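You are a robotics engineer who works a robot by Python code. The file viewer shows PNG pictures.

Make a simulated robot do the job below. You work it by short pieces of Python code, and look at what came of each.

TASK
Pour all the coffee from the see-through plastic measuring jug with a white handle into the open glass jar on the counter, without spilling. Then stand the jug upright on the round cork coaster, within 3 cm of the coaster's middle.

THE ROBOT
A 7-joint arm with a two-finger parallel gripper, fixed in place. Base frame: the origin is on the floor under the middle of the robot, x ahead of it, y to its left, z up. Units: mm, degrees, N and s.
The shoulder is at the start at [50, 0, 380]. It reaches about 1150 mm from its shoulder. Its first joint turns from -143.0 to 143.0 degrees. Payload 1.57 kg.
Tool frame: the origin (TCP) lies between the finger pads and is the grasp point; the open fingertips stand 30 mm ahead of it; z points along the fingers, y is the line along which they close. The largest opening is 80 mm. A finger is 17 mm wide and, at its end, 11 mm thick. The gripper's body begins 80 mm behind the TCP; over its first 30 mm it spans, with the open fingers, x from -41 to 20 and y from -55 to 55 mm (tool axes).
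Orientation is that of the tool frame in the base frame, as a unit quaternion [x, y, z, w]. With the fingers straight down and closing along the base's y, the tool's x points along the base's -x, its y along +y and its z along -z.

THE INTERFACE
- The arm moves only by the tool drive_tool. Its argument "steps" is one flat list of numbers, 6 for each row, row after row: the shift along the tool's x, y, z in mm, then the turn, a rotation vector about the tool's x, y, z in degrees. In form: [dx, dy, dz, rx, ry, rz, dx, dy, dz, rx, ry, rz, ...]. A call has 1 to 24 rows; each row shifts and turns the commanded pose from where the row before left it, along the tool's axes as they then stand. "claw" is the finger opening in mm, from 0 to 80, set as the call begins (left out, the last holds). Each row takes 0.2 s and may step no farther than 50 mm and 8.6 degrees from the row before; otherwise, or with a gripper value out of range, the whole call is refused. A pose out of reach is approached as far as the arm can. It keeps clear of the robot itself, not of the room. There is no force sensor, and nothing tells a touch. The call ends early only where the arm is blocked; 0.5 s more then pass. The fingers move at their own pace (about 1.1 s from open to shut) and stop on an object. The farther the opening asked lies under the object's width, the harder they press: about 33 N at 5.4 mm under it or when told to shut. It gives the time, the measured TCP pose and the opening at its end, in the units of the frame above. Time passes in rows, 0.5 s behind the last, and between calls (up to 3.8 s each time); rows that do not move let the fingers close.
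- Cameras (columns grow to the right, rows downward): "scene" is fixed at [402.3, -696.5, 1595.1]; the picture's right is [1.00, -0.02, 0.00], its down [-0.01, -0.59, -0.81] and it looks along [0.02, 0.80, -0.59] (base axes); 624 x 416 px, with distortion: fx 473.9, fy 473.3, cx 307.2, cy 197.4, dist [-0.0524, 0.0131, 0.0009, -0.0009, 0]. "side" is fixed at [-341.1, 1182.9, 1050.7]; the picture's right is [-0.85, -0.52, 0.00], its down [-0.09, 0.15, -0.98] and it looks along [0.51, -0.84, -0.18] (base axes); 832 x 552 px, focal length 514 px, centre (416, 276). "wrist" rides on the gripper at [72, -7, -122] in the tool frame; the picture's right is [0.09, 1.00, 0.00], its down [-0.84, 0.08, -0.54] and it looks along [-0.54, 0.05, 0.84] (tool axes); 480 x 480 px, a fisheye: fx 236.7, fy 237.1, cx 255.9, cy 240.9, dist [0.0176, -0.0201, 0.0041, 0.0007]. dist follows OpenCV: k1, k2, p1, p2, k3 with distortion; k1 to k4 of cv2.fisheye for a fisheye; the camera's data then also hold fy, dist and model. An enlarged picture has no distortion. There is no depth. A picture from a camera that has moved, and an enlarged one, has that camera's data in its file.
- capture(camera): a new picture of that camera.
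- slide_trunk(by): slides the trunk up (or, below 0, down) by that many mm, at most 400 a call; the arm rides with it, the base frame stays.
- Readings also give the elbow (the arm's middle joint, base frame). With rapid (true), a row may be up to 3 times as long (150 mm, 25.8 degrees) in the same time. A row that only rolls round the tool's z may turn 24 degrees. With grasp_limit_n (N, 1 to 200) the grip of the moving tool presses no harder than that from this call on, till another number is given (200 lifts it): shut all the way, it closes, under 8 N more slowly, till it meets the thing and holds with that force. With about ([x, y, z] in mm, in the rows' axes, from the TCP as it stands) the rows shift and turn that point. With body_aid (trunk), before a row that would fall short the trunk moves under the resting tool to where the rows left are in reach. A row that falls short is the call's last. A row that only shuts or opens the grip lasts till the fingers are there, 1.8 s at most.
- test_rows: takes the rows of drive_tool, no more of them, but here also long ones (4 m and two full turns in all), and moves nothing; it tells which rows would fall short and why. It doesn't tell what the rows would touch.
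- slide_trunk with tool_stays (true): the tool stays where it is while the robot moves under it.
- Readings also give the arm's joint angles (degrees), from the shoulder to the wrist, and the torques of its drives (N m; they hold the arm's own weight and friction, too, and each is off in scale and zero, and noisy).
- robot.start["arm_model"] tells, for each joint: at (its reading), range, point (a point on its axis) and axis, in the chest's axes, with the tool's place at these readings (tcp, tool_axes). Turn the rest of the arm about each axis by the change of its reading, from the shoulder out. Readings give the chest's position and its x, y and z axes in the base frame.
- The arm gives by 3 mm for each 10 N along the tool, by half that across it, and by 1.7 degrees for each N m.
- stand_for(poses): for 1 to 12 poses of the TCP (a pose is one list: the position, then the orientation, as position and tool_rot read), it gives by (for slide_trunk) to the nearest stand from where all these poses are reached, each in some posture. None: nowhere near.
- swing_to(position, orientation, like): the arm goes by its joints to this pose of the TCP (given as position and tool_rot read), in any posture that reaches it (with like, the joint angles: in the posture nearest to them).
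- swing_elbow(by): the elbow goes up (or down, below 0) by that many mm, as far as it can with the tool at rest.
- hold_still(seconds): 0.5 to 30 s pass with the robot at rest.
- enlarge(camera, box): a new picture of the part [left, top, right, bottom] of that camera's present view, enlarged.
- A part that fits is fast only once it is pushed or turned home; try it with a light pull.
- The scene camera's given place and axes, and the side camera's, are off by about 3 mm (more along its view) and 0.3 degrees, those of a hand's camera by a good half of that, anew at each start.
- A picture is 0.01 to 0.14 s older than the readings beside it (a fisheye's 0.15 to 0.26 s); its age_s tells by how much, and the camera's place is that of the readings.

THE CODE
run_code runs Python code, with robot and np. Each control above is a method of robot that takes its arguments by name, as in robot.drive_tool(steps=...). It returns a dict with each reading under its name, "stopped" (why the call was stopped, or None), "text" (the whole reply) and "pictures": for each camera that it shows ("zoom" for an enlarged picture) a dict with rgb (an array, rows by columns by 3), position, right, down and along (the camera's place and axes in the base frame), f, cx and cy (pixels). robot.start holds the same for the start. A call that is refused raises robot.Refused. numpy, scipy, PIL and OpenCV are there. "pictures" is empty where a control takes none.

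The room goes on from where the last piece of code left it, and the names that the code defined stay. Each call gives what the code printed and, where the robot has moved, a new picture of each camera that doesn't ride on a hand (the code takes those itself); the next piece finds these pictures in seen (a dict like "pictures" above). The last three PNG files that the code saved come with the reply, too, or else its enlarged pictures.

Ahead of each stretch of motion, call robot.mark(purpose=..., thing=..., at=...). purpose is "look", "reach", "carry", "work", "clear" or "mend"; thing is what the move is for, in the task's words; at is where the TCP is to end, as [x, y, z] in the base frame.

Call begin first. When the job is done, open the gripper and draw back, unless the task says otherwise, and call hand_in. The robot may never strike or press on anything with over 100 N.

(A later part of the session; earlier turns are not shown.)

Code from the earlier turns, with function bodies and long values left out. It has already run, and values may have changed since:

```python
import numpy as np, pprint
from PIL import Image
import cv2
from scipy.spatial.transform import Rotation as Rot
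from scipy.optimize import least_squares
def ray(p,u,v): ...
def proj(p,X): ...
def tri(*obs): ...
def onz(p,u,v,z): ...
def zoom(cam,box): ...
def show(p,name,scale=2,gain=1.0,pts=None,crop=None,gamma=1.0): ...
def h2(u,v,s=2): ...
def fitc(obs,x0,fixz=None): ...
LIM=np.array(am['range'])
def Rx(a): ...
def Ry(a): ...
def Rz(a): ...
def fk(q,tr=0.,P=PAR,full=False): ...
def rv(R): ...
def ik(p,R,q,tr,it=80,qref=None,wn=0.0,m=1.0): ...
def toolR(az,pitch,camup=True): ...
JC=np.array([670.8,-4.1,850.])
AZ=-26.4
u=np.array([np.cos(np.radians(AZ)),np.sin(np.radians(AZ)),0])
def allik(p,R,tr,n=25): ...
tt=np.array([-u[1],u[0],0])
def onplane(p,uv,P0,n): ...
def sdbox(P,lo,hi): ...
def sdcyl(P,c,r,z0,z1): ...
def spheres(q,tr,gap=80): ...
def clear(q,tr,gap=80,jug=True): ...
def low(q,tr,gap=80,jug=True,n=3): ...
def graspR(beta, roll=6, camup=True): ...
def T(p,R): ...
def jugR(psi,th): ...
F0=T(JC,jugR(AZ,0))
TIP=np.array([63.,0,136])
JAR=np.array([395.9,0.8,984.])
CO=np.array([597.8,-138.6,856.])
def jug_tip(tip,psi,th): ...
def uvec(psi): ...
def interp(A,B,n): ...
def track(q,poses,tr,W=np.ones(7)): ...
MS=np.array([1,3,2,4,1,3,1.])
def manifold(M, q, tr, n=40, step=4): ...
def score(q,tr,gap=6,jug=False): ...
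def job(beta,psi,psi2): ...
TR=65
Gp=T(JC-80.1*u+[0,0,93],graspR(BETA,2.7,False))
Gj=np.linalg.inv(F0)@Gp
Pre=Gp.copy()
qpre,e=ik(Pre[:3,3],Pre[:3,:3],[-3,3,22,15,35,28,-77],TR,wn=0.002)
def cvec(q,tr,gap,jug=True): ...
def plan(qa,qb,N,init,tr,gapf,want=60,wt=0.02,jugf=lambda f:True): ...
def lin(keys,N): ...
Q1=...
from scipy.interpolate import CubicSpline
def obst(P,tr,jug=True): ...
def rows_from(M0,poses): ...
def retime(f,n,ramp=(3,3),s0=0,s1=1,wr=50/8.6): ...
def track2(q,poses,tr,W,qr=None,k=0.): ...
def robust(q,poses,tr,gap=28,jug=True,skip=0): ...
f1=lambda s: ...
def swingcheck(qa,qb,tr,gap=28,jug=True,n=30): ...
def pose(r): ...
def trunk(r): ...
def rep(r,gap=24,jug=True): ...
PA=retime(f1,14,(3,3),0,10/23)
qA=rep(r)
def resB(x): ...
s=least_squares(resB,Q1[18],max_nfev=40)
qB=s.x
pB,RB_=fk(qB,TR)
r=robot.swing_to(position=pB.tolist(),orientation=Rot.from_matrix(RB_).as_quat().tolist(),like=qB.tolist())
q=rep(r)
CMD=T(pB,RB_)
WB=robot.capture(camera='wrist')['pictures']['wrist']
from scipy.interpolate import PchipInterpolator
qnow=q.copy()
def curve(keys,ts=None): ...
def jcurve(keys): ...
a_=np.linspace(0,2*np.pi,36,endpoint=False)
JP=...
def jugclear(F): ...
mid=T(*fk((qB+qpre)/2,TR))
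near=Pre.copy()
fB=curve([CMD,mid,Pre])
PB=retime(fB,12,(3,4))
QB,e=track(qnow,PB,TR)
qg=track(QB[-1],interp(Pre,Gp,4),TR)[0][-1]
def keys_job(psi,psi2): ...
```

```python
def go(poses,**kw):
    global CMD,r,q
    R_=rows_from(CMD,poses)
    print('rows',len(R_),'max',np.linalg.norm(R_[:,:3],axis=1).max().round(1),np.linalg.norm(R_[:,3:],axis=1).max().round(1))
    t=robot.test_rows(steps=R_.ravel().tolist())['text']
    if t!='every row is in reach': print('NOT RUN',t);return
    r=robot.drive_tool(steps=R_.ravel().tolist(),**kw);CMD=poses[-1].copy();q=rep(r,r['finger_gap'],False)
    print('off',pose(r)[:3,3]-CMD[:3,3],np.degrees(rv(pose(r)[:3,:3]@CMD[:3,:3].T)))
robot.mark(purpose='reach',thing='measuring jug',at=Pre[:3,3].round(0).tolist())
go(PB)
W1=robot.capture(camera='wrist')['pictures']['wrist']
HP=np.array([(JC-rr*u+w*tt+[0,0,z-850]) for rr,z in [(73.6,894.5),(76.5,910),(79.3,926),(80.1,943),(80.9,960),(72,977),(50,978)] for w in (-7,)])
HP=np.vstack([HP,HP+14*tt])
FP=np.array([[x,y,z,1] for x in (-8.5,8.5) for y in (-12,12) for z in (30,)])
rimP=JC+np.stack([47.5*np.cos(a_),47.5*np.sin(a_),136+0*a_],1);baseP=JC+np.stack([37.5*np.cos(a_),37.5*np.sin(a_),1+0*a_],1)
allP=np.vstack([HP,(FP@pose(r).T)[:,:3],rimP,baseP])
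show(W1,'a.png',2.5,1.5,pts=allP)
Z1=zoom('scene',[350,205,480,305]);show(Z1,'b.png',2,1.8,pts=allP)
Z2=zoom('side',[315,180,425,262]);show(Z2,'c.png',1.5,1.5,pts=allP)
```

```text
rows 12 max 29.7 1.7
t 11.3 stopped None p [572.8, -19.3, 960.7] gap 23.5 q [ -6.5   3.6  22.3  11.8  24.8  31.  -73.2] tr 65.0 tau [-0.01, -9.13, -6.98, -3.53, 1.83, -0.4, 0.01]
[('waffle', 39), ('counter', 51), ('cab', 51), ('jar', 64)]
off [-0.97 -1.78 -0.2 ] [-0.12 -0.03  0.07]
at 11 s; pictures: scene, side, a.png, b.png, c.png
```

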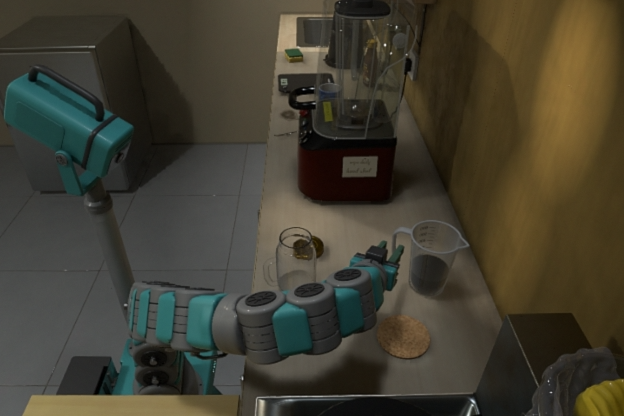

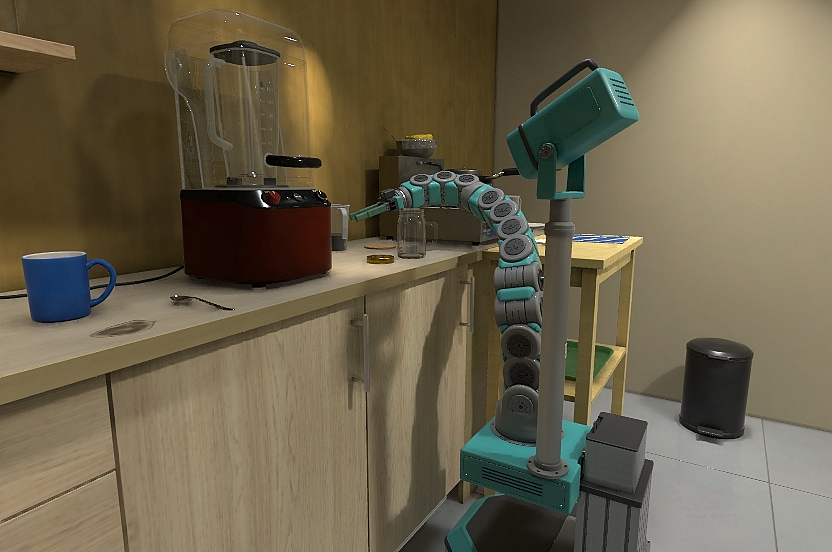

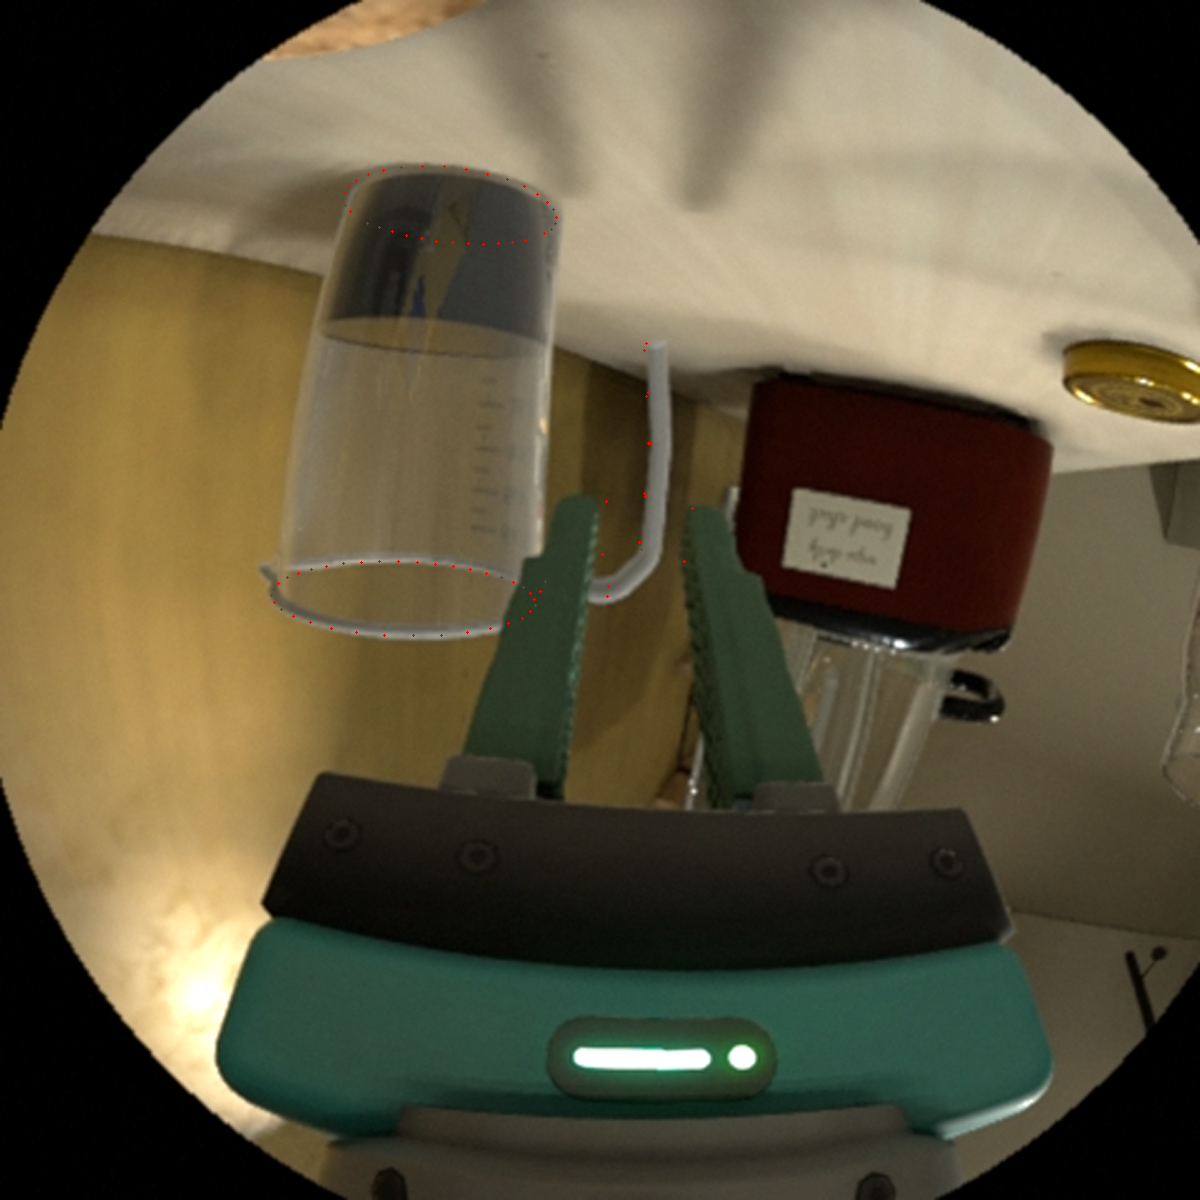

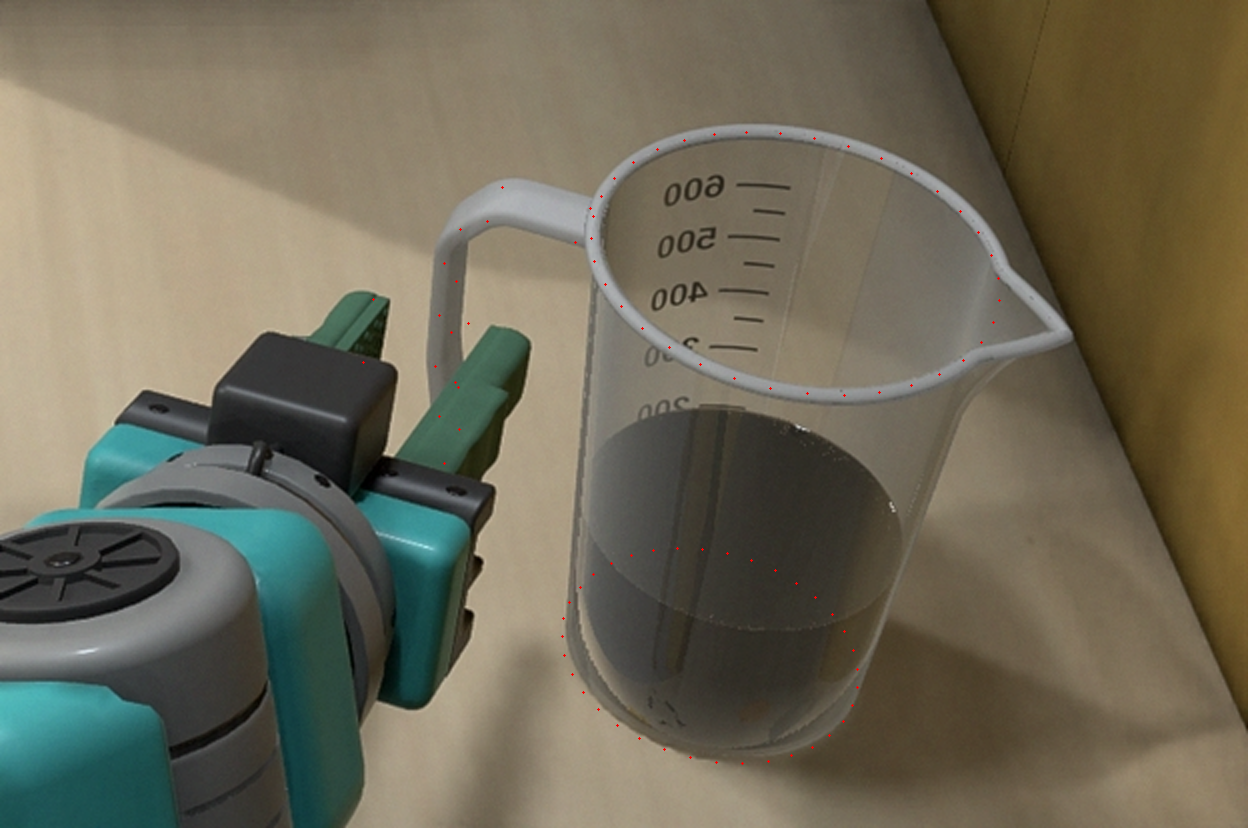

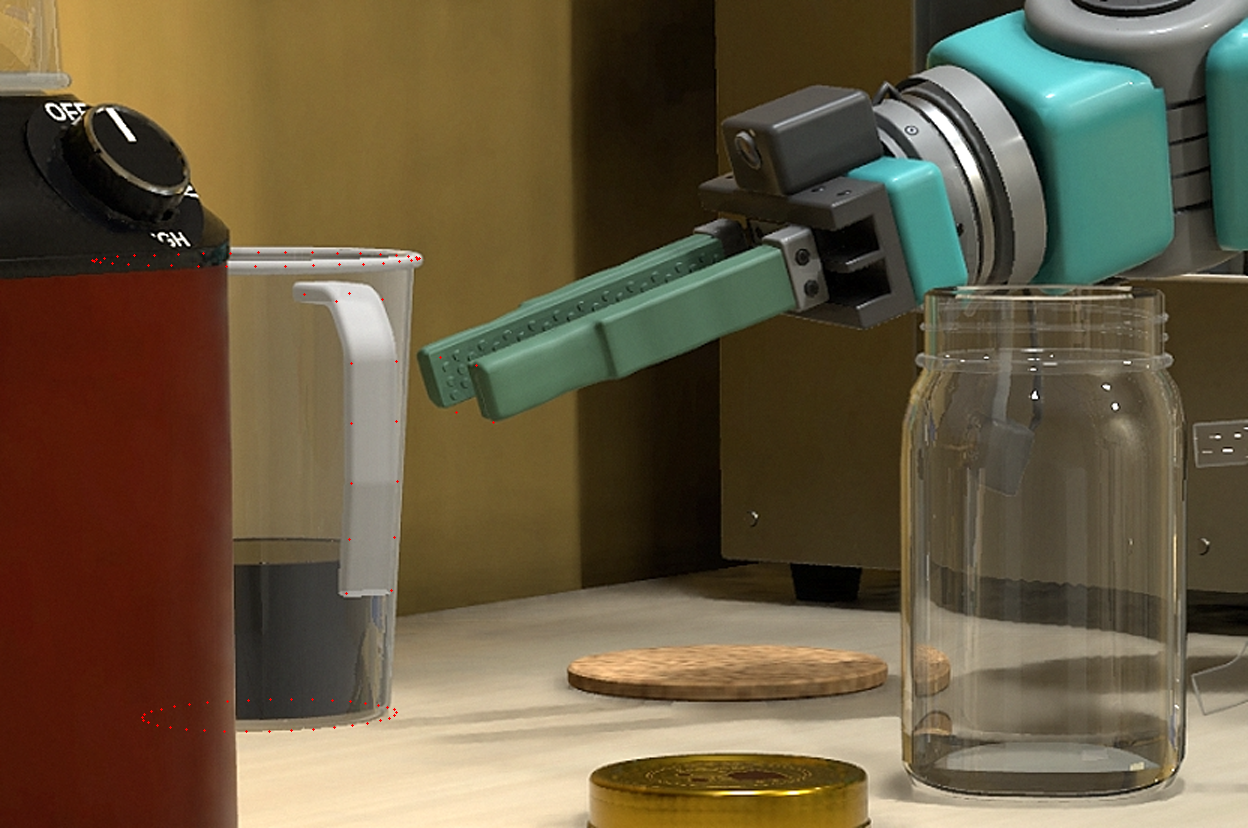

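```python
WZ=zoom('wrist',[200,120,320,260]);print({k:v for k,v in WZ.items() if k!='rgb'},WZ['rgb'].shape)
show(WZ,'a.png',2.5,1.5,pts=allP)
Z3=zoom('scene',[372,232,412,262]);show(Z3,'b.png',2,2.0,pts=allP)
Z4=zoom('side',[335,200,385,233]);show(Z4,'c.png',1.5,1.5,pts=allP)
Mpre=pose(r)
```

```text
{'position': array([ 520.2, -147.6,  929.5]), 'right': array([-0.9 ,  0.41, -0.14]), 'down': array([-0.22, -0.17,  0.96]), 'along': array([0.37, 0.89, 0.25]), 'f': 732.4, 'cx': 225.0, 'cy': 419.3, 'age_s': 0.195} (480, 480, 3)
at 11 s; pictures: a.png, b.png, c.png
```

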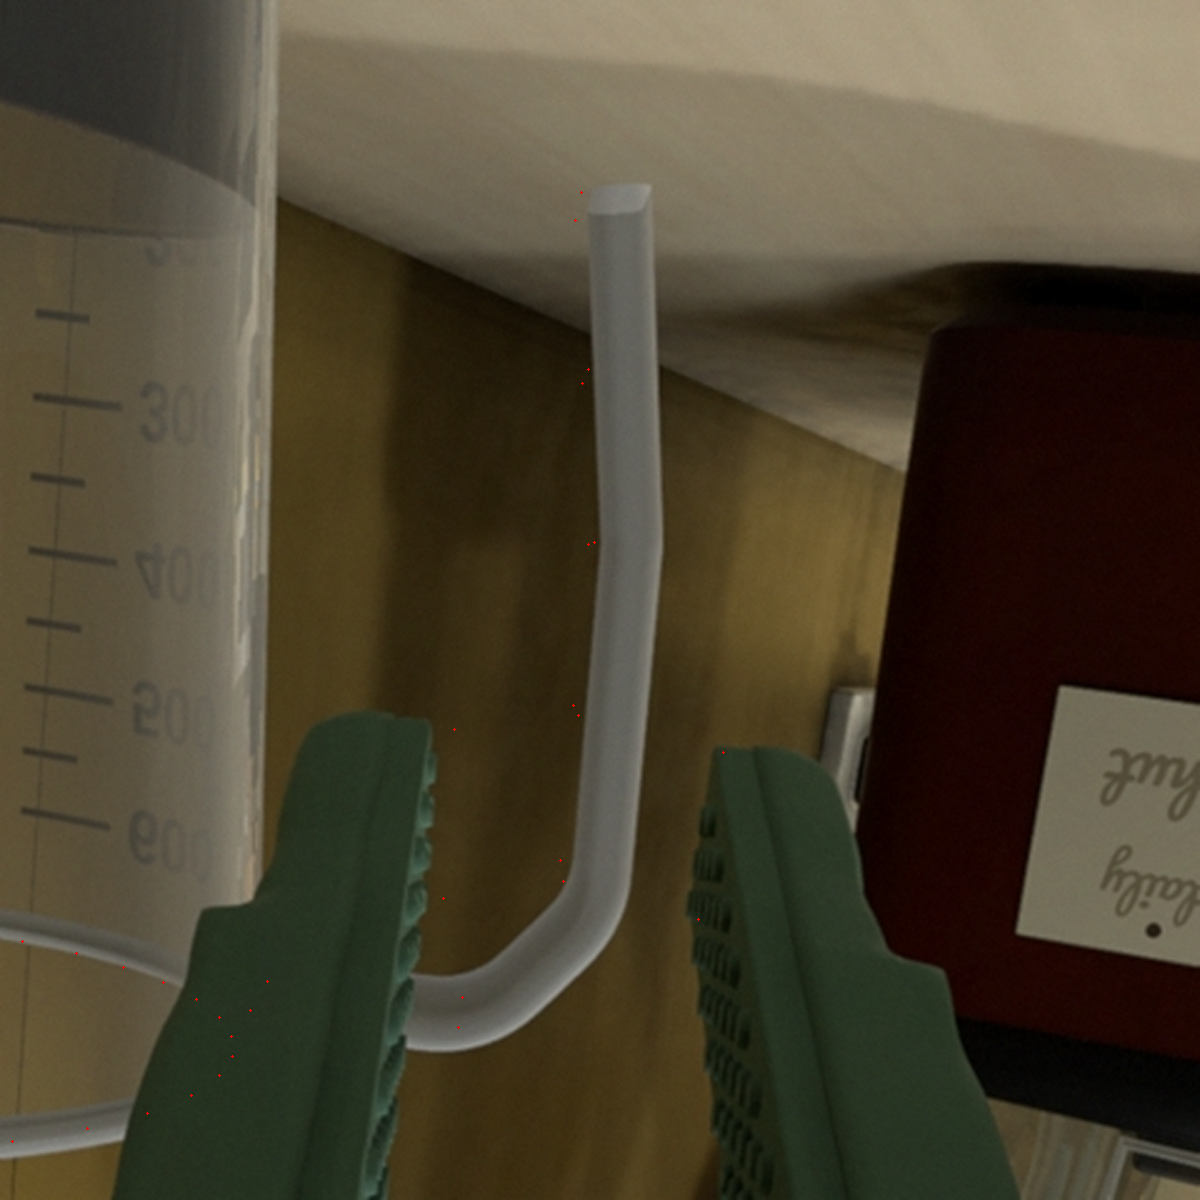

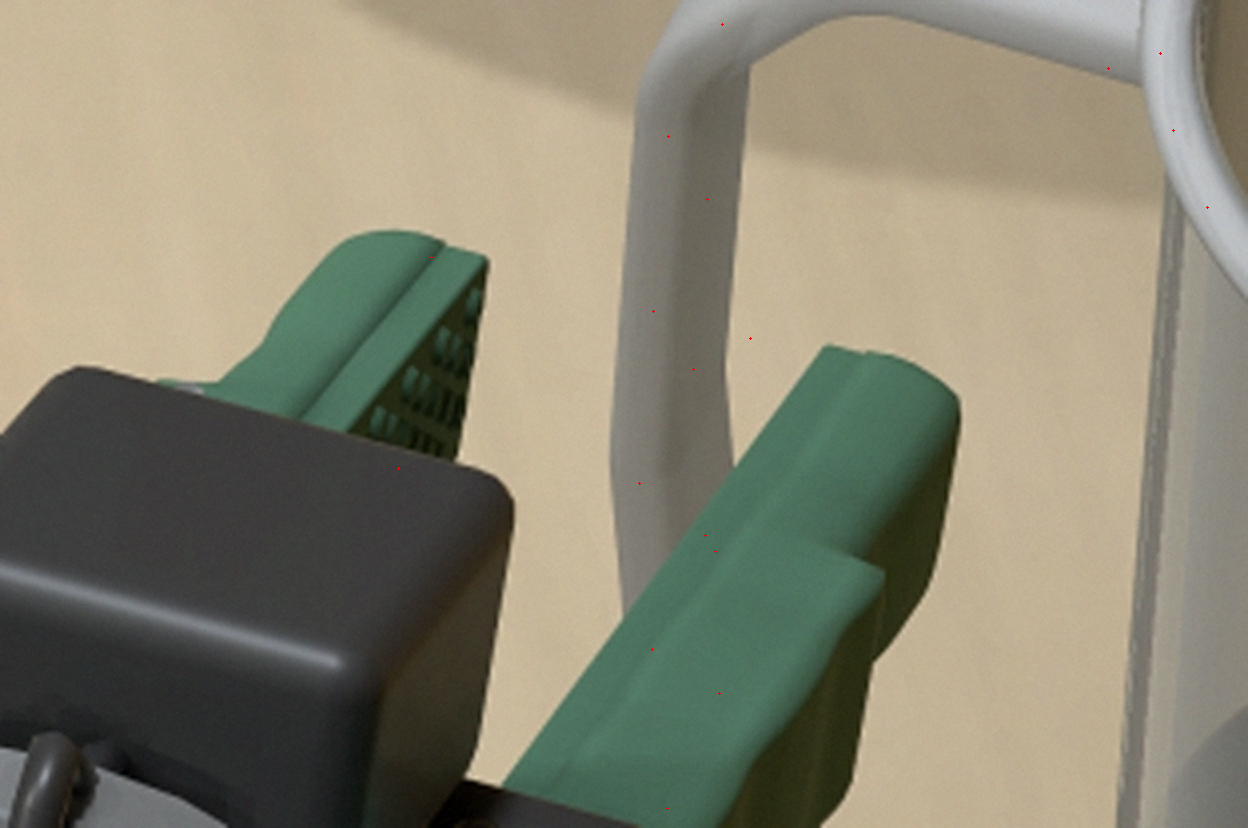

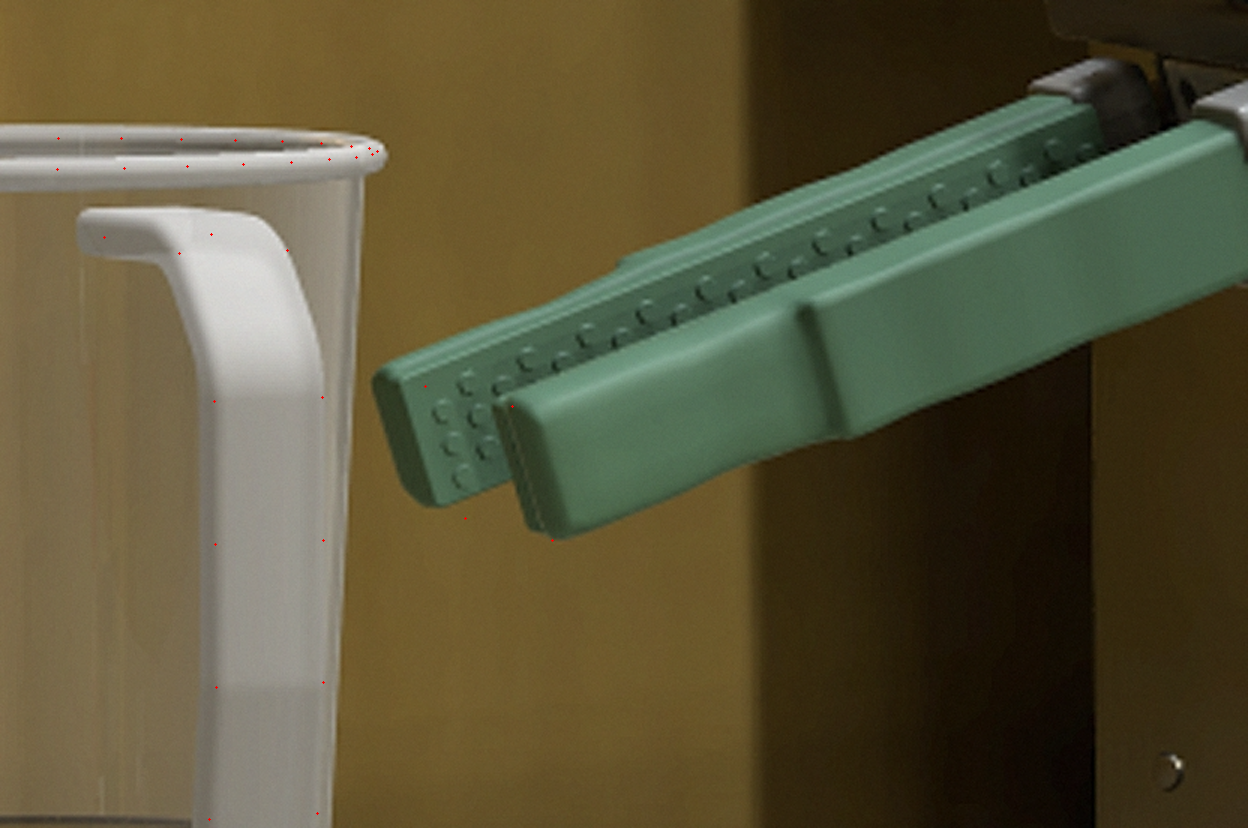

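```python
iM=np.linalg.inv(Mpre)
a1=tri((Z3,*h2(829,345)),(Z4,*h2(399,378,1.5)));a2=tri((Z3,*h2(490,257)),(Z4,*h2(492,401,1.5)))
print(a1,a2)
m=(a1[0]+a2[0])/2;mt=(Mpre@[-8.5,0,30,1])[:3]
dcam=m-mt;print('cameras minus robot',dcam,'in tool',Mpre[:3,:3].T@dcam,'along u',dcam@u)
# wrist: fingertip lower inner corners in the tool frame, on plane z=30
zt=Mpre[:3,2]
for uv in [(430,720),(715,748)]:
    X=onplane(WZ,h2(*uv,2.5),(Mpre@[0,0,30,1])[:3],zt);print('tip',(iM@np.r_[X,1])[:3])
for row in [((588,212),(652,208)),((600,540),(663,540)),((586,712),(647,715)),((572,865),(632,875))]:
    E=[onplane(WZ,h2(*uv,2.5),JC-dcam-3*tt,tt) for uv in row];X=(E[0]+E[1])/2
    print('handle r,z',round(-(X-JC)@u,1),X[2].round(1),'thick',round(np.linalg.norm(E[0]-E[1]),1),'tool',(iM@np.r_[X,1])[:3])
```

```text
(array([602.7,   1.5, 960.8]), [0.0, 0.0]) (array([579.9,  12.8, 959.5]), [0.2, 0.2])
cameras minus robot [ 4.63 -1.45  0.68] in tool [-0.66 -4.82  0.58] along u 4.792854867455389
tip [  9.16 -14.19  30.  ]
tip [ 8.84 11.22 30.  ]
handle r,z 77.6 894.9 thick 6.2 tool [46.04 -0.28 71.24]
handle r,z 83.2 925.2 thick 6.4 tool [17.03  3.81 61.77]
handle r,z 84.2 942.5 thick 6.3 tool [ 0.54  3.94 56.39]
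handle r,z 85.0 958.9 thick 6.4 tool [-15.03   3.96  51.3 ]
at 11 s; pictures: none, as the robot has not moved
```

```python
Gc=CMD.copy();Gc[:3,3]+=CMD[:3,:3]@[0,5.1,58]
P=[]
for dz,dy in [(5,1.8),(17,4.3),(32,5.1),(46,5.1),(55,5.1),(58,5.1)]:
    M=CMD.copy();M[:3,3]+=CMD[:3,:3]@[0,dy,dz];P.append(M)
robot.mark(purpose='reach',thing='measuring jug',at=Gc[:3,3].round(0).tolist())
go(P)
WZ2=zoom('wrist',[190,150,330,300]);show(WZ2,'a.png',2.5,1.5)
Z5=zoom('scene',[370,205,490,305]);show(Z5,'b.png',2,2.0,pts=np.vstack([HP,rimP]))
Z6=zoom('side',[320,195,380,255]);show(Z6,'c.png',1.5,1.5,pts=np.vstack([HP,rimP]))
```

```text
rows 6 max 15.0 0.0
t 12.9 stopped None p [594.0, 35.2, 942.7] gap 23.5 q [ -8.8   3.3  21.3  14.1  25.4  27.5 -74.4] tr 65.0 tau [0.05, -9.9, -6.09, -3.81, 1.74, -0.23, -0.01]
[('counter', 33), ('cab', 33), ('jar', 60), ('waffle', 73)]
off [-0.49  1.42 -0.06] [-0.04  0.02  0.13]
at 13 s; pictures: scene, side, a.png, b.png, c.png
```

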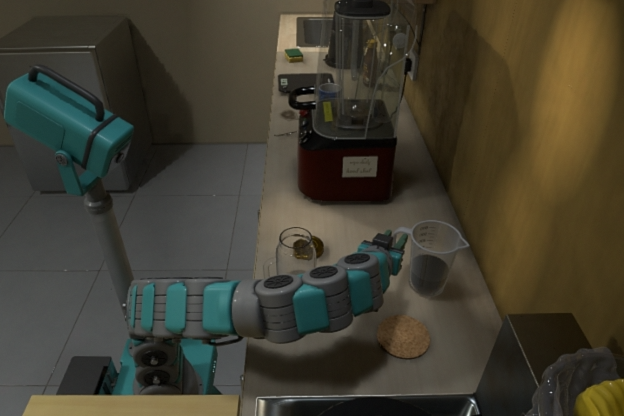

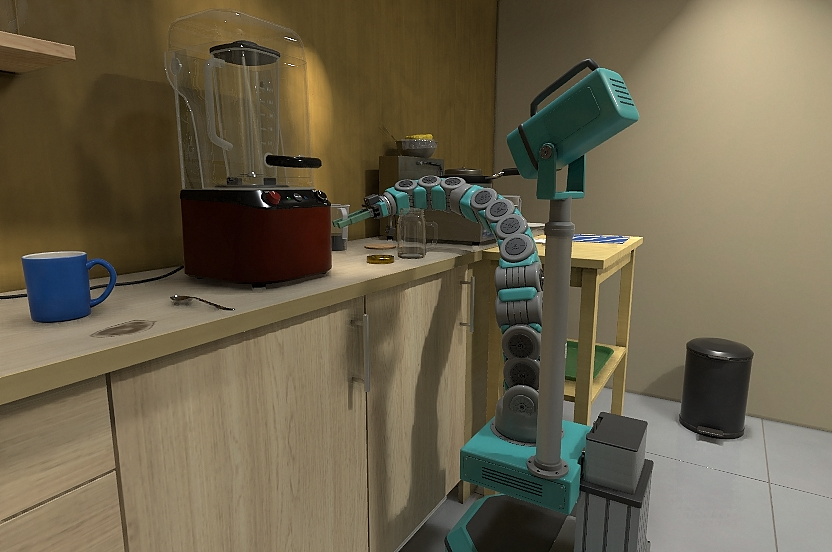

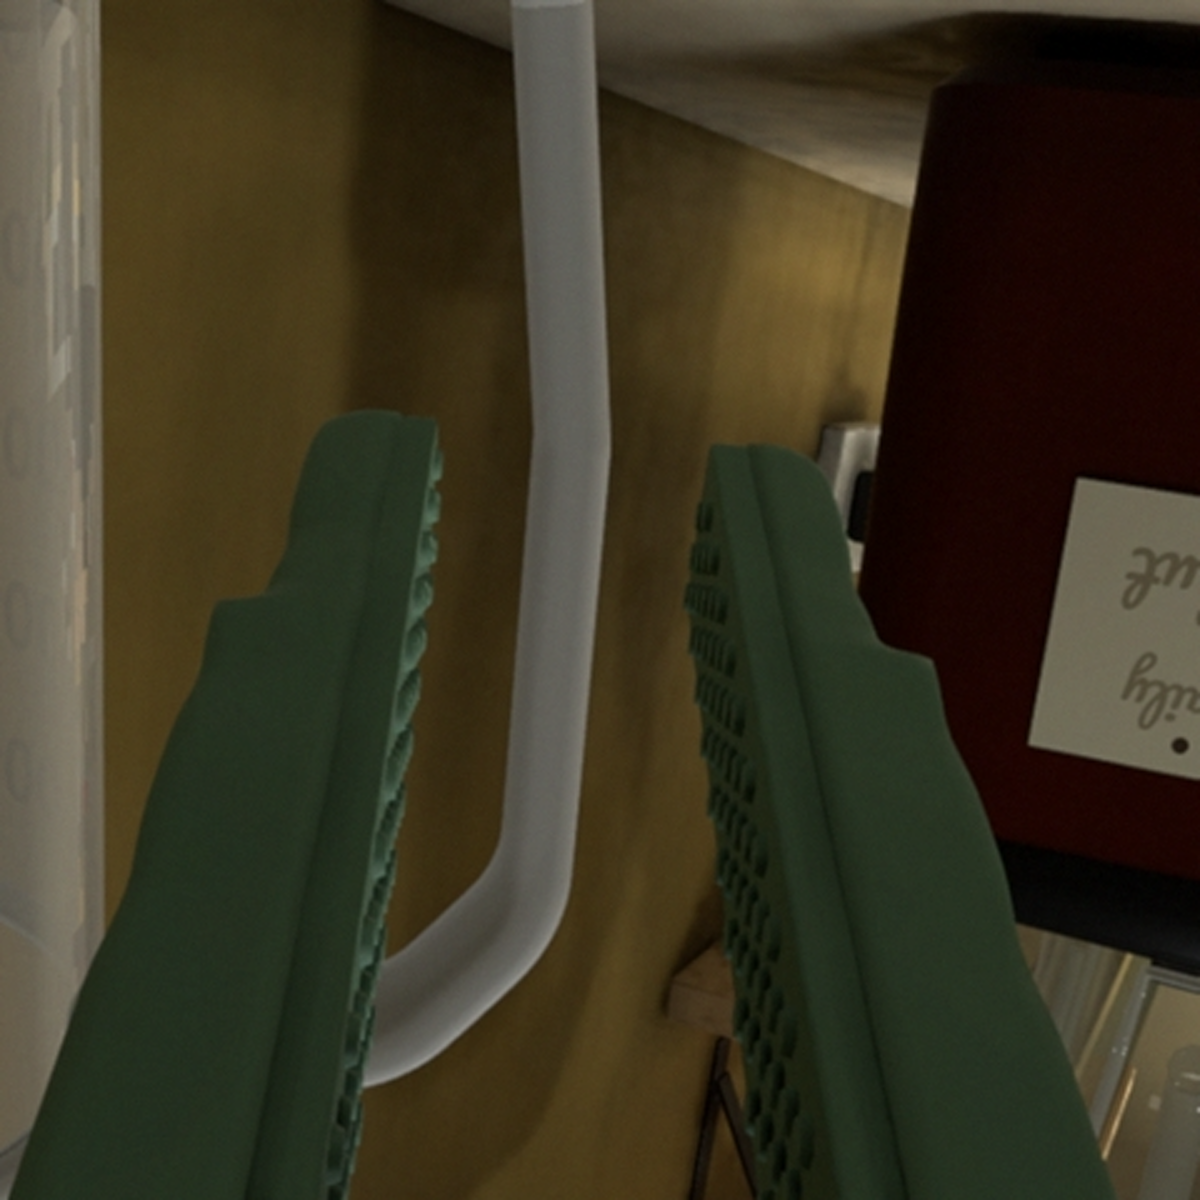

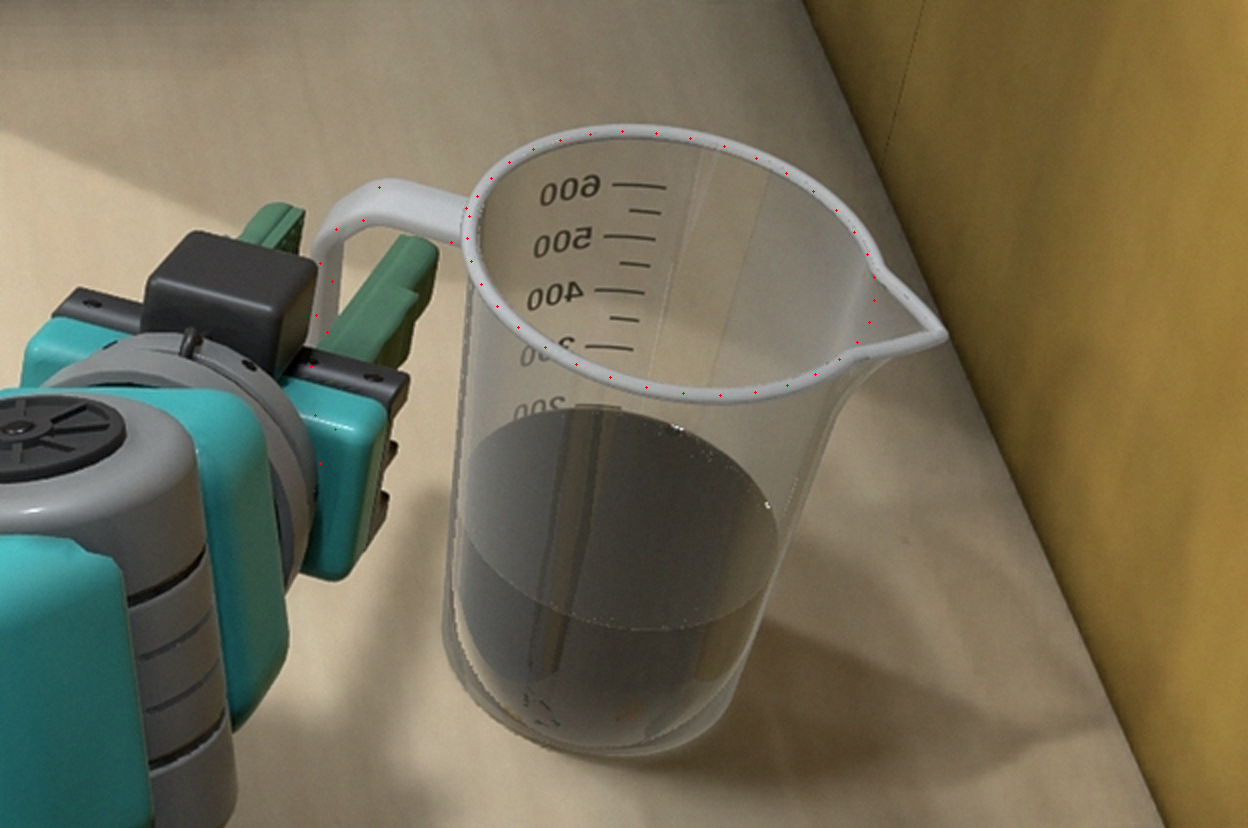

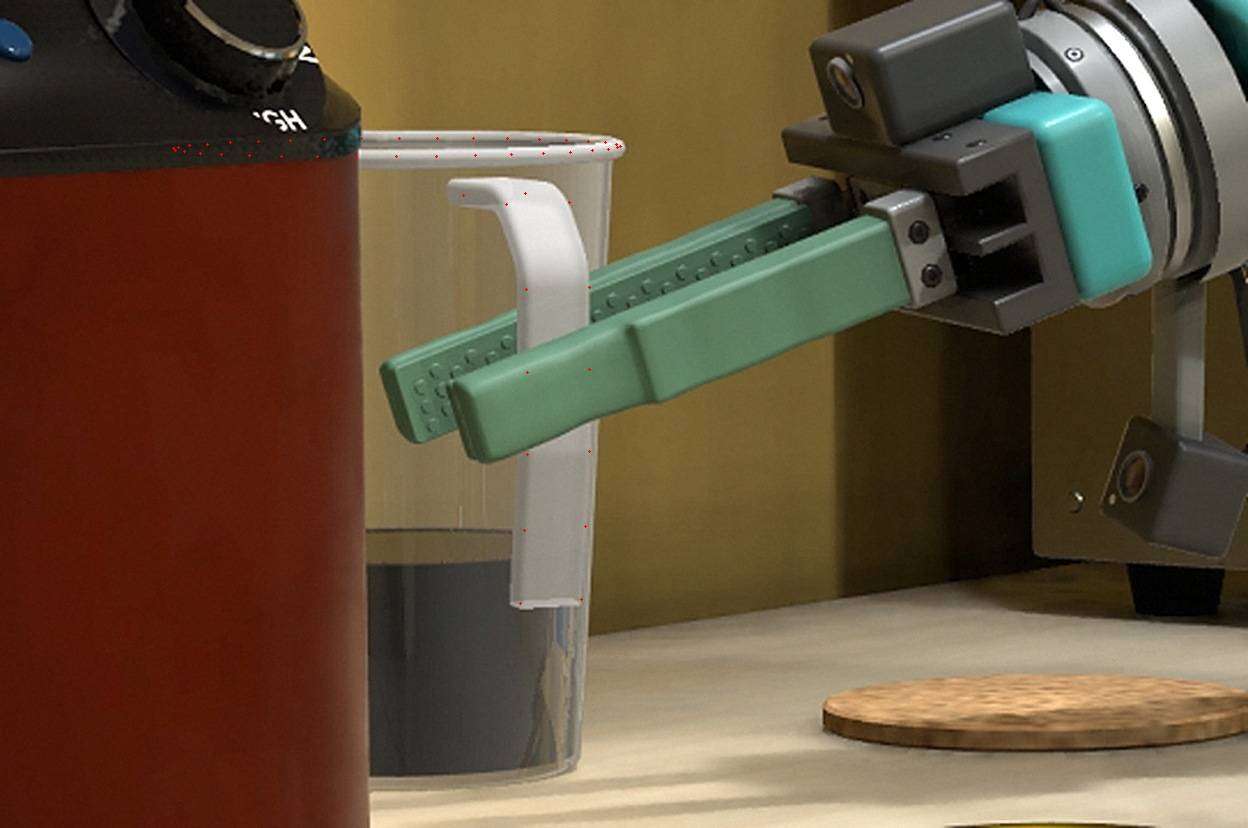

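```python
robot.mark(purpose='reach',thing='measuring jug',at=CMD[:3,3].round(0).tolist())
r=robot.drive_tool(steps=[0]*6,claw=0);rep(r,6,False);Mg=pose(r);CMDg=CMD.copy()
Z7=zoom('scene',[370,205,490,305]);show(Z7,'a.png',2,2.0,pts=np.vstack([HP,rimP]))
Wg=robot.capture(camera='wrist')['pictures']['wrist']
if 1.5<r['finger_gap']<9:
    P=[]
    for dz,b in [(2,0),(7,0),(15,1),(24,3),(31,5),(35,6)]:
        M=CMD.copy();M[:3,3]+=[-b,0.3*b,dz];P.append(M)
    robot.mark(purpose='carry',thing='measuring jug',at=P[-1][:3,3].round(0).tolist())
    go(P)
    D=pose(r)@np.linalg.inv(Mg)
    mv=lambda X:(X-dcam)@D[:3,:3].T+D[:3,3]+dcam
    Z8=zoom('scene',[370,190,490,300]);show(Z8,'b.png',2,2.0,pts=mv(np.vstack([HP,rimP,baseP])))
    Wl=robot.capture(camera='wrist')['pictures']['wrist']
    Image.fromarray(cv2.resize(np.hstack([Wg['rgb'],Wl['rgb']]),None,fx=1.6,fy=1.6)).save('c.png')
```

```text
t 13.6 stopped None p [594.1, 35.1, 942.7] gap 3.9 q [ -8.8   3.3  21.3  14.1  25.3  27.5 -74.5] tr 65.0 tau [-0.21, -10.03, -6.5, -4.58, 1.77, -0.18, 0.03]
[('counter', 33), ('cab', 33), ('jar', 60), ('waffle', 73)]
rows 6 max 9.2 0.0
t 15.2 stopped None p [586.5, 36.5, 978.4] gap 3.9 q [ -9.8   3.5  20.   12.3  27.   29.  -69.8] tr 65.0 tau [0.03, -13.14, -6.58, -7.86, 2.39, -1.41, -0.23]
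[('jar', 59), ('counter', 69), ('cab', 69), ('base', 86)]
off [-1.99  0.92  0.64] [-0.15  0.33  0.02]
at 15 s; pictures: scene, side, a.png, b.png, c.png
```

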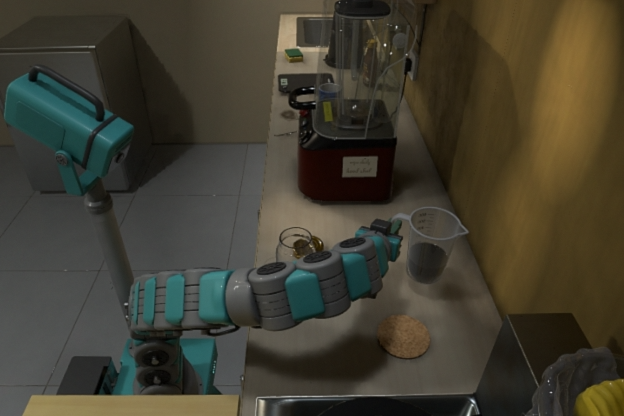

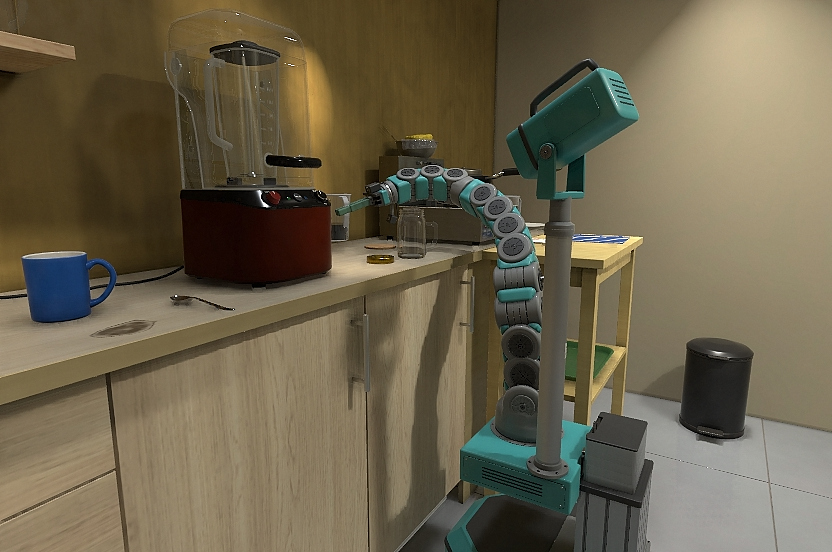

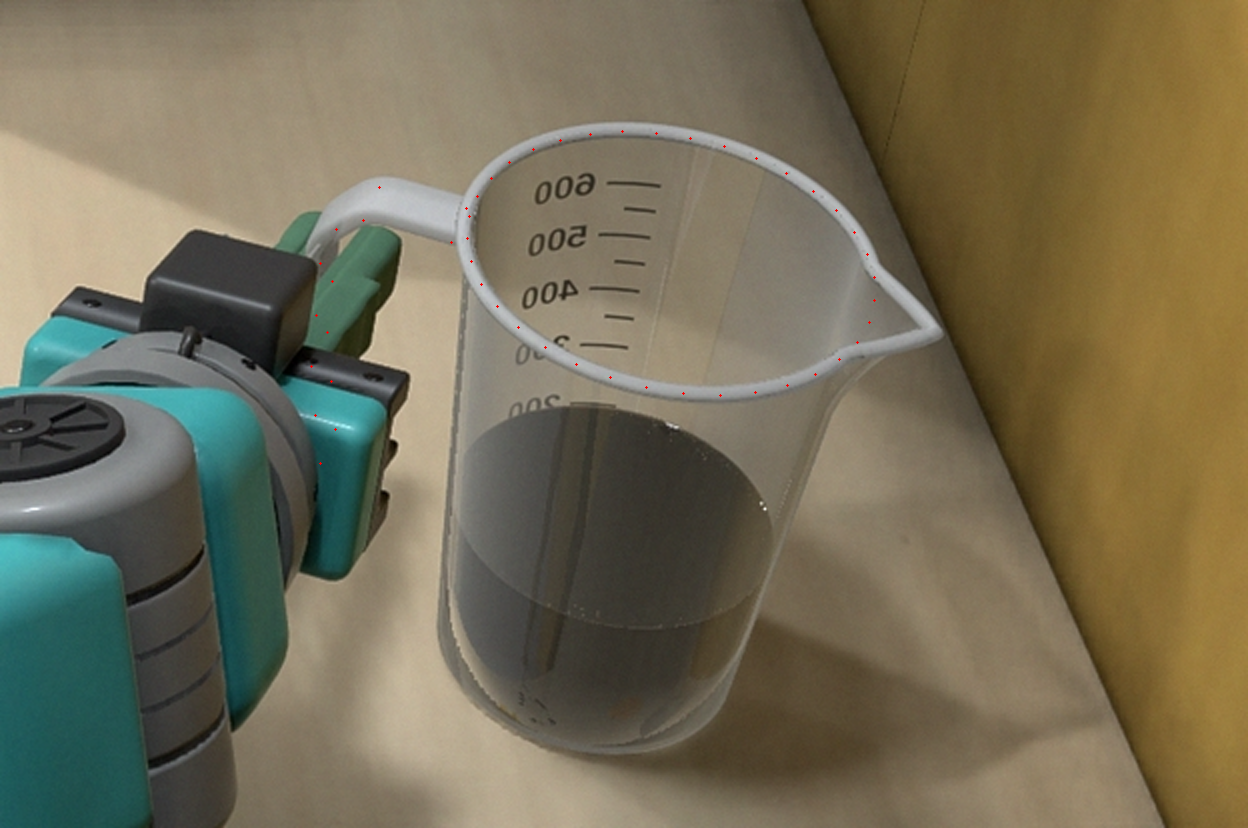

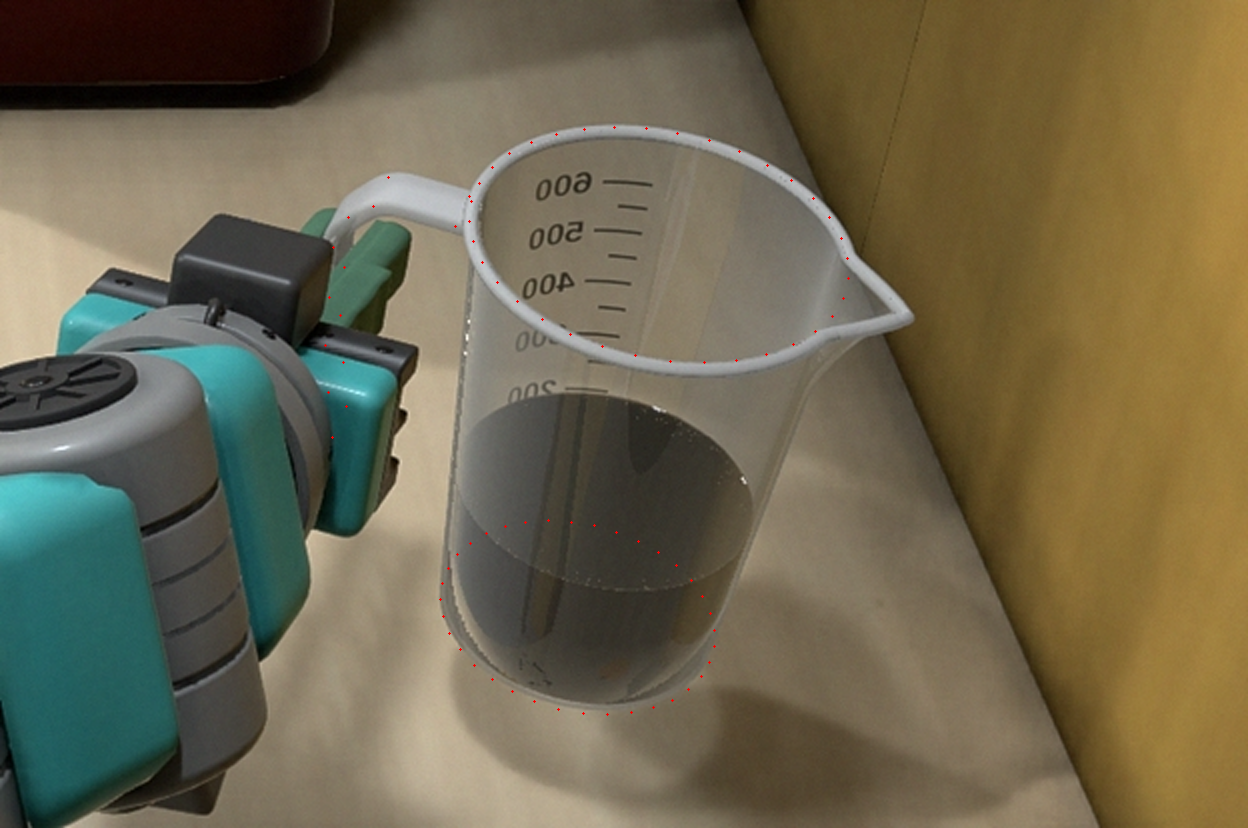

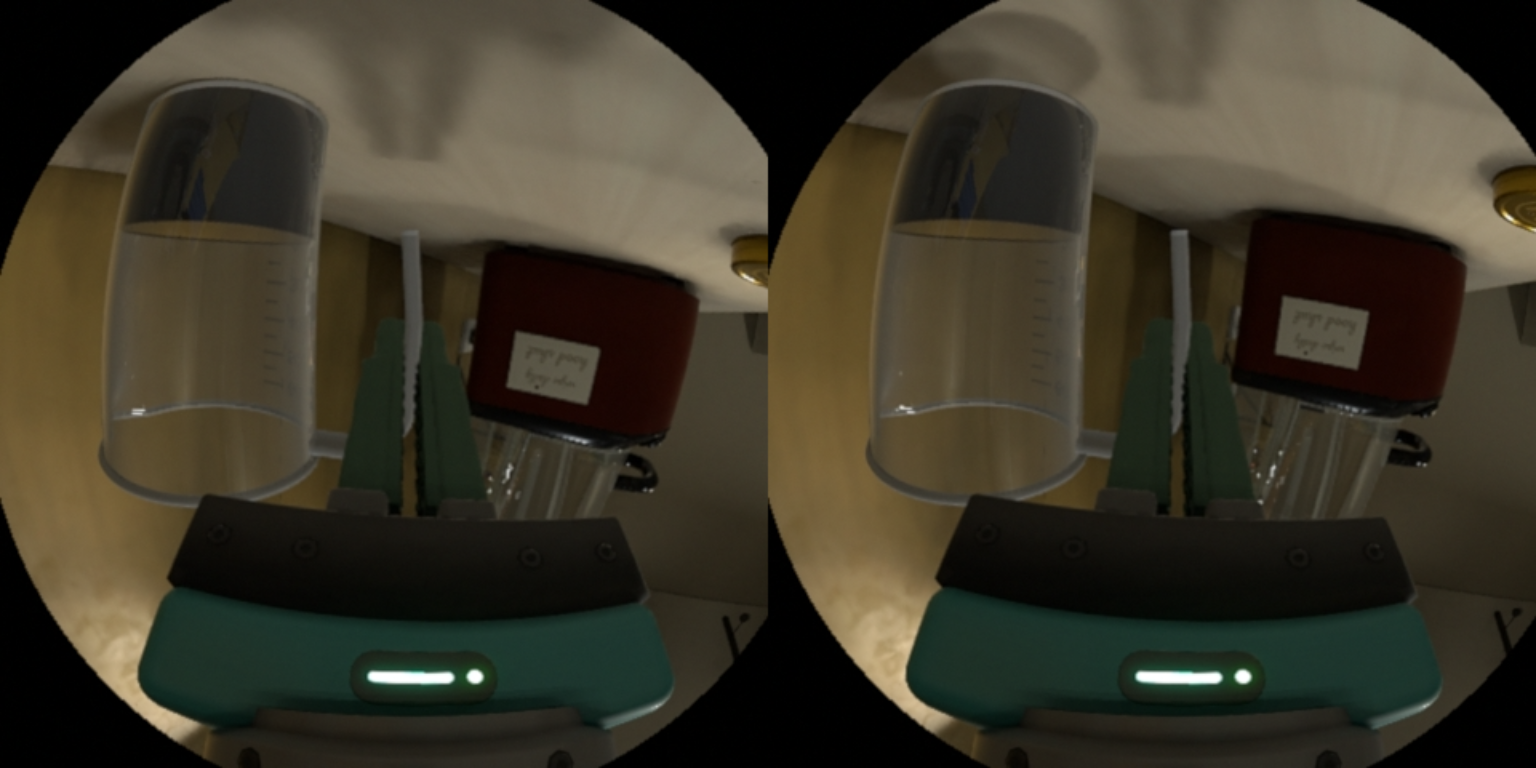

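```python
Fg=T(JC-dcam+[-1.2,0.6,0],jugR(AZ,0));Gj=np.linalg.inv(Fg)@Mg;iG=np.linalg.inv(Gj)
JARr=JAR-dcam;COr=CO-dcam
def jugclear(F):
    P=JP@F[:3,:3].T+F[:3,3];D=obst(P,TR,False)
    D['jar']=np.minimum.reduce([sdcyl(P,JARr,43,850,962),sdcyl(P,JARr,34,850,984),sdcyl(P,(348,-21),15,860,955)])
    return sorted(((k,round(float(v.min()))) for k,v in D.items() if k!='cab'),key=lambda kv:kv[1])[:2]
Fn=CMD@iG;t0=(Fn@np.r_[TIP,1])[:3];print(t0,Rot.from_matrix(Fn[:3,:3]).as_euler('ZYX',degrees=True))
PSI=-47
tip=JARr-11*uvec(PSI)+[0,0,17]
carry=[[*t0,AZ,0],[680,-14,1095,AZ-1,0],[600,12,1152,AZ-6,0],[490,32,1150,-40,6],[*(tip+[16,14,95]),PSI,24],[*(tip+[0,0,16]),PSI,42]]
fj=jcurve(carry);fc=lambda s:fj(s)@Gj
PC=retime(fc,24,(5,6));QC,e=track(q,PC,TR);print(e)
for M,x in zip(PC,QC): print(M[:3,3].round(0),((M@iG)@np.r_[TIP,1])[:3].round(0),x.round(0),low(x,TR,6,False,2),jugclear(M@iG))
pp=np.array([(M@iG)[:3,3] for M in [CMD,CMD]+PC+[PC[-1]]]);print('acc',(np.linalg.norm(np.diff(pp,2,axis=0),axis=1)/.04).round(0))
```

```text
[ 715.72  -29.83 1020.18] [-26.47   0.08   0.09]
0.03850062764139286
[587.  36. 982.] [ 715.  -29. 1024.] [-10.   4.  20.  12.  27.  29. -70.] [('jar', 60), ('counter', 71)] [('counter', 38), ('wall', 84)]
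[584.  38. 994.] [ 711.  -27. 1037.] [-10.   4.  19.  12.  28.  30. -68.] [('jar', 63), ('counter', 83)] [('counter', 51), ('wall', 87)]
[ 577.   42. 1013.] [ 704.  -24. 1055.] [-11.   4.  19.  11.  29.  30. -66.] [('jar', 68), ('base', 86)] [('counter', 69), ('wall', 95)]
[ 566.   48. 1035.] [ 692.  -19. 1077.] [-11.   4.  18.  10.  30.  31. -62.] [('jar', 75), ('base', 86)] [('counter', 91), ('wall', 106)]
[ 550.   55. 1057.] [ 676.  -13. 1100.] [-11.   3.  17.  10.  30.  31. -59.] [('jar', 65), ('base', 86)] [('counter', 114), ('wall', 122)]
[ 533.   64. 1077.] [ 658.   -6. 1120.] [-11.   3.  16.  10.  30.  31. -56.] [('jar', 59), ('base', 86)] [('jar', 131), ('counter', 134)]
[ 515.   74. 1095.] [ 638.    1. 1137.] [-10.   2.  14.  10.  30.  30. -53.] [('jar', 59), ('base', 86)] [('jar', 119), ('counter', 151)]
[ 493.   84. 1107.] [ 614.    8. 1150.] [-10.   0.  13.  11.  30.  30. -51.] [('jar', 64), ('base', 86)] [('jar', 105), ('counter', 164)]
[ 469.   95. 1110.] [ 588.   15. 1152.] [ -9.  -1.  12.  13.  30.  28. -49.] [('jar', 65), ('mast', 84)] [('jar', 85), ('lid', 158)]
[ 445.  105. 1112.] [ 562.   21. 1152.] [ -8.  -3.  11.  14.  29.  27. -46.] [('jar', 67), ('mast', 80)] [('jar', 66), ('lid', 153)]
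[ 422.  115. 1115.] [ 536.   27. 1151.] [ -7.  -4.  10.  15.  30.  26. -43.] [('jar', 71), ('mast', 76)] [('jar', 52), ('lid', 153)]
[ 399.  123. 1119.] [ 512.   31. 1151.] [ -6.  -5.   9.  16.  30.  26. -39.] [('mast', 74), ('jar', 82)] [('jar', 43), ('blender', 148)]
[ 376.  128. 1123.] [ 487.   32. 1150.] [ -5.  -6.   8.  16.  31.  26. -35.] [('mast', 71), ('head', 86)] [('jar', 39), ('blender', 144)]
[ 356.  132. 1125.] [ 464.   31. 1145.] [ -4.  -7.   8.  17.  32.  26. -31.] [('mast', 69), ('head', 82)] [('jar', 35), ('blender', 144)]
[ 337.  134. 1124.] [ 443.   30. 1135.] [ -3.  -8.   7.  18.  33.  26. -27.] [('mast', 67), ('head', 80)] [('jar', 32), ('blender', 140)]
[ 321.  136. 1122.] [ 425.   28. 1123.] [ -2.  -9.   7.  18.  34.  26. -23.] [('mast', 64), ('head', 76)] [('jar', 35), ('lid', 133)]
[ 308.  136. 1118.] [ 409.   26. 1109.] [ -0.  -9.   7.  19.  34.  26. -20.] [('mast', 62), ('head', 71)] [('jar', 44), ('lid', 125)]
[ 299.  133. 1114.] [ 399.   24. 1093.] [  1. -10.   8.  19.  35.  26. -16.] [('mast', 60), ('head', 73)] [('jar', 49), ('lid', 119)]
[ 294.  129. 1107.] [ 392.   21. 1075.] [  2. -10.   9.  20.  35.  26. -14.] [('mast', 58), ('head', 80)] [('jar', 49), ('lid', 113)]
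[ 292.  123. 1100.] [ 388.   18. 1056.] [  3. -10.  11.  21.  35.  26. -12.] [('mast', 56), ('base', 85)] [('jar', 44), ('counter', 106)]
[ 291.  118. 1092.] [ 385.   15. 1040.] [  5. -11.  12.  21.  35.  26. -10.] [('mast', 54), ('base', 85)] [('jar', 36), ('counter', 96)]
[ 292.  114. 1086.] [ 384.   12. 1027.] [  6. -11.  13.  22.  34.  25.  -9.] [('mast', 53), ('base', 85)] [('jar', 30), ('counter', 88)]
[ 293.  111. 1082.] [ 384.   11. 1019.] [  6. -11.  14.  22.  34.  25.  -9.] [('mast', 52), ('base', 85)] [('jar', 24), ('counter', 83)]
[ 293.  110. 1080.] [ 384.   10. 1016.] [  6. -11.  14.  22.  34.  25.  -9.] [('mast', 51), ('base', 85)] [('jar', 22), ('counter', 82)]
acc [108. 216. 182. 143. 115.  79.  84. 146. 261.  50.  12.  23.  48.  88.
  86.  61.  67. 114. 108.  78.  80.  78.  74.  72.  36.]
at 15 s; pictures: none, as the robot has not moved
```

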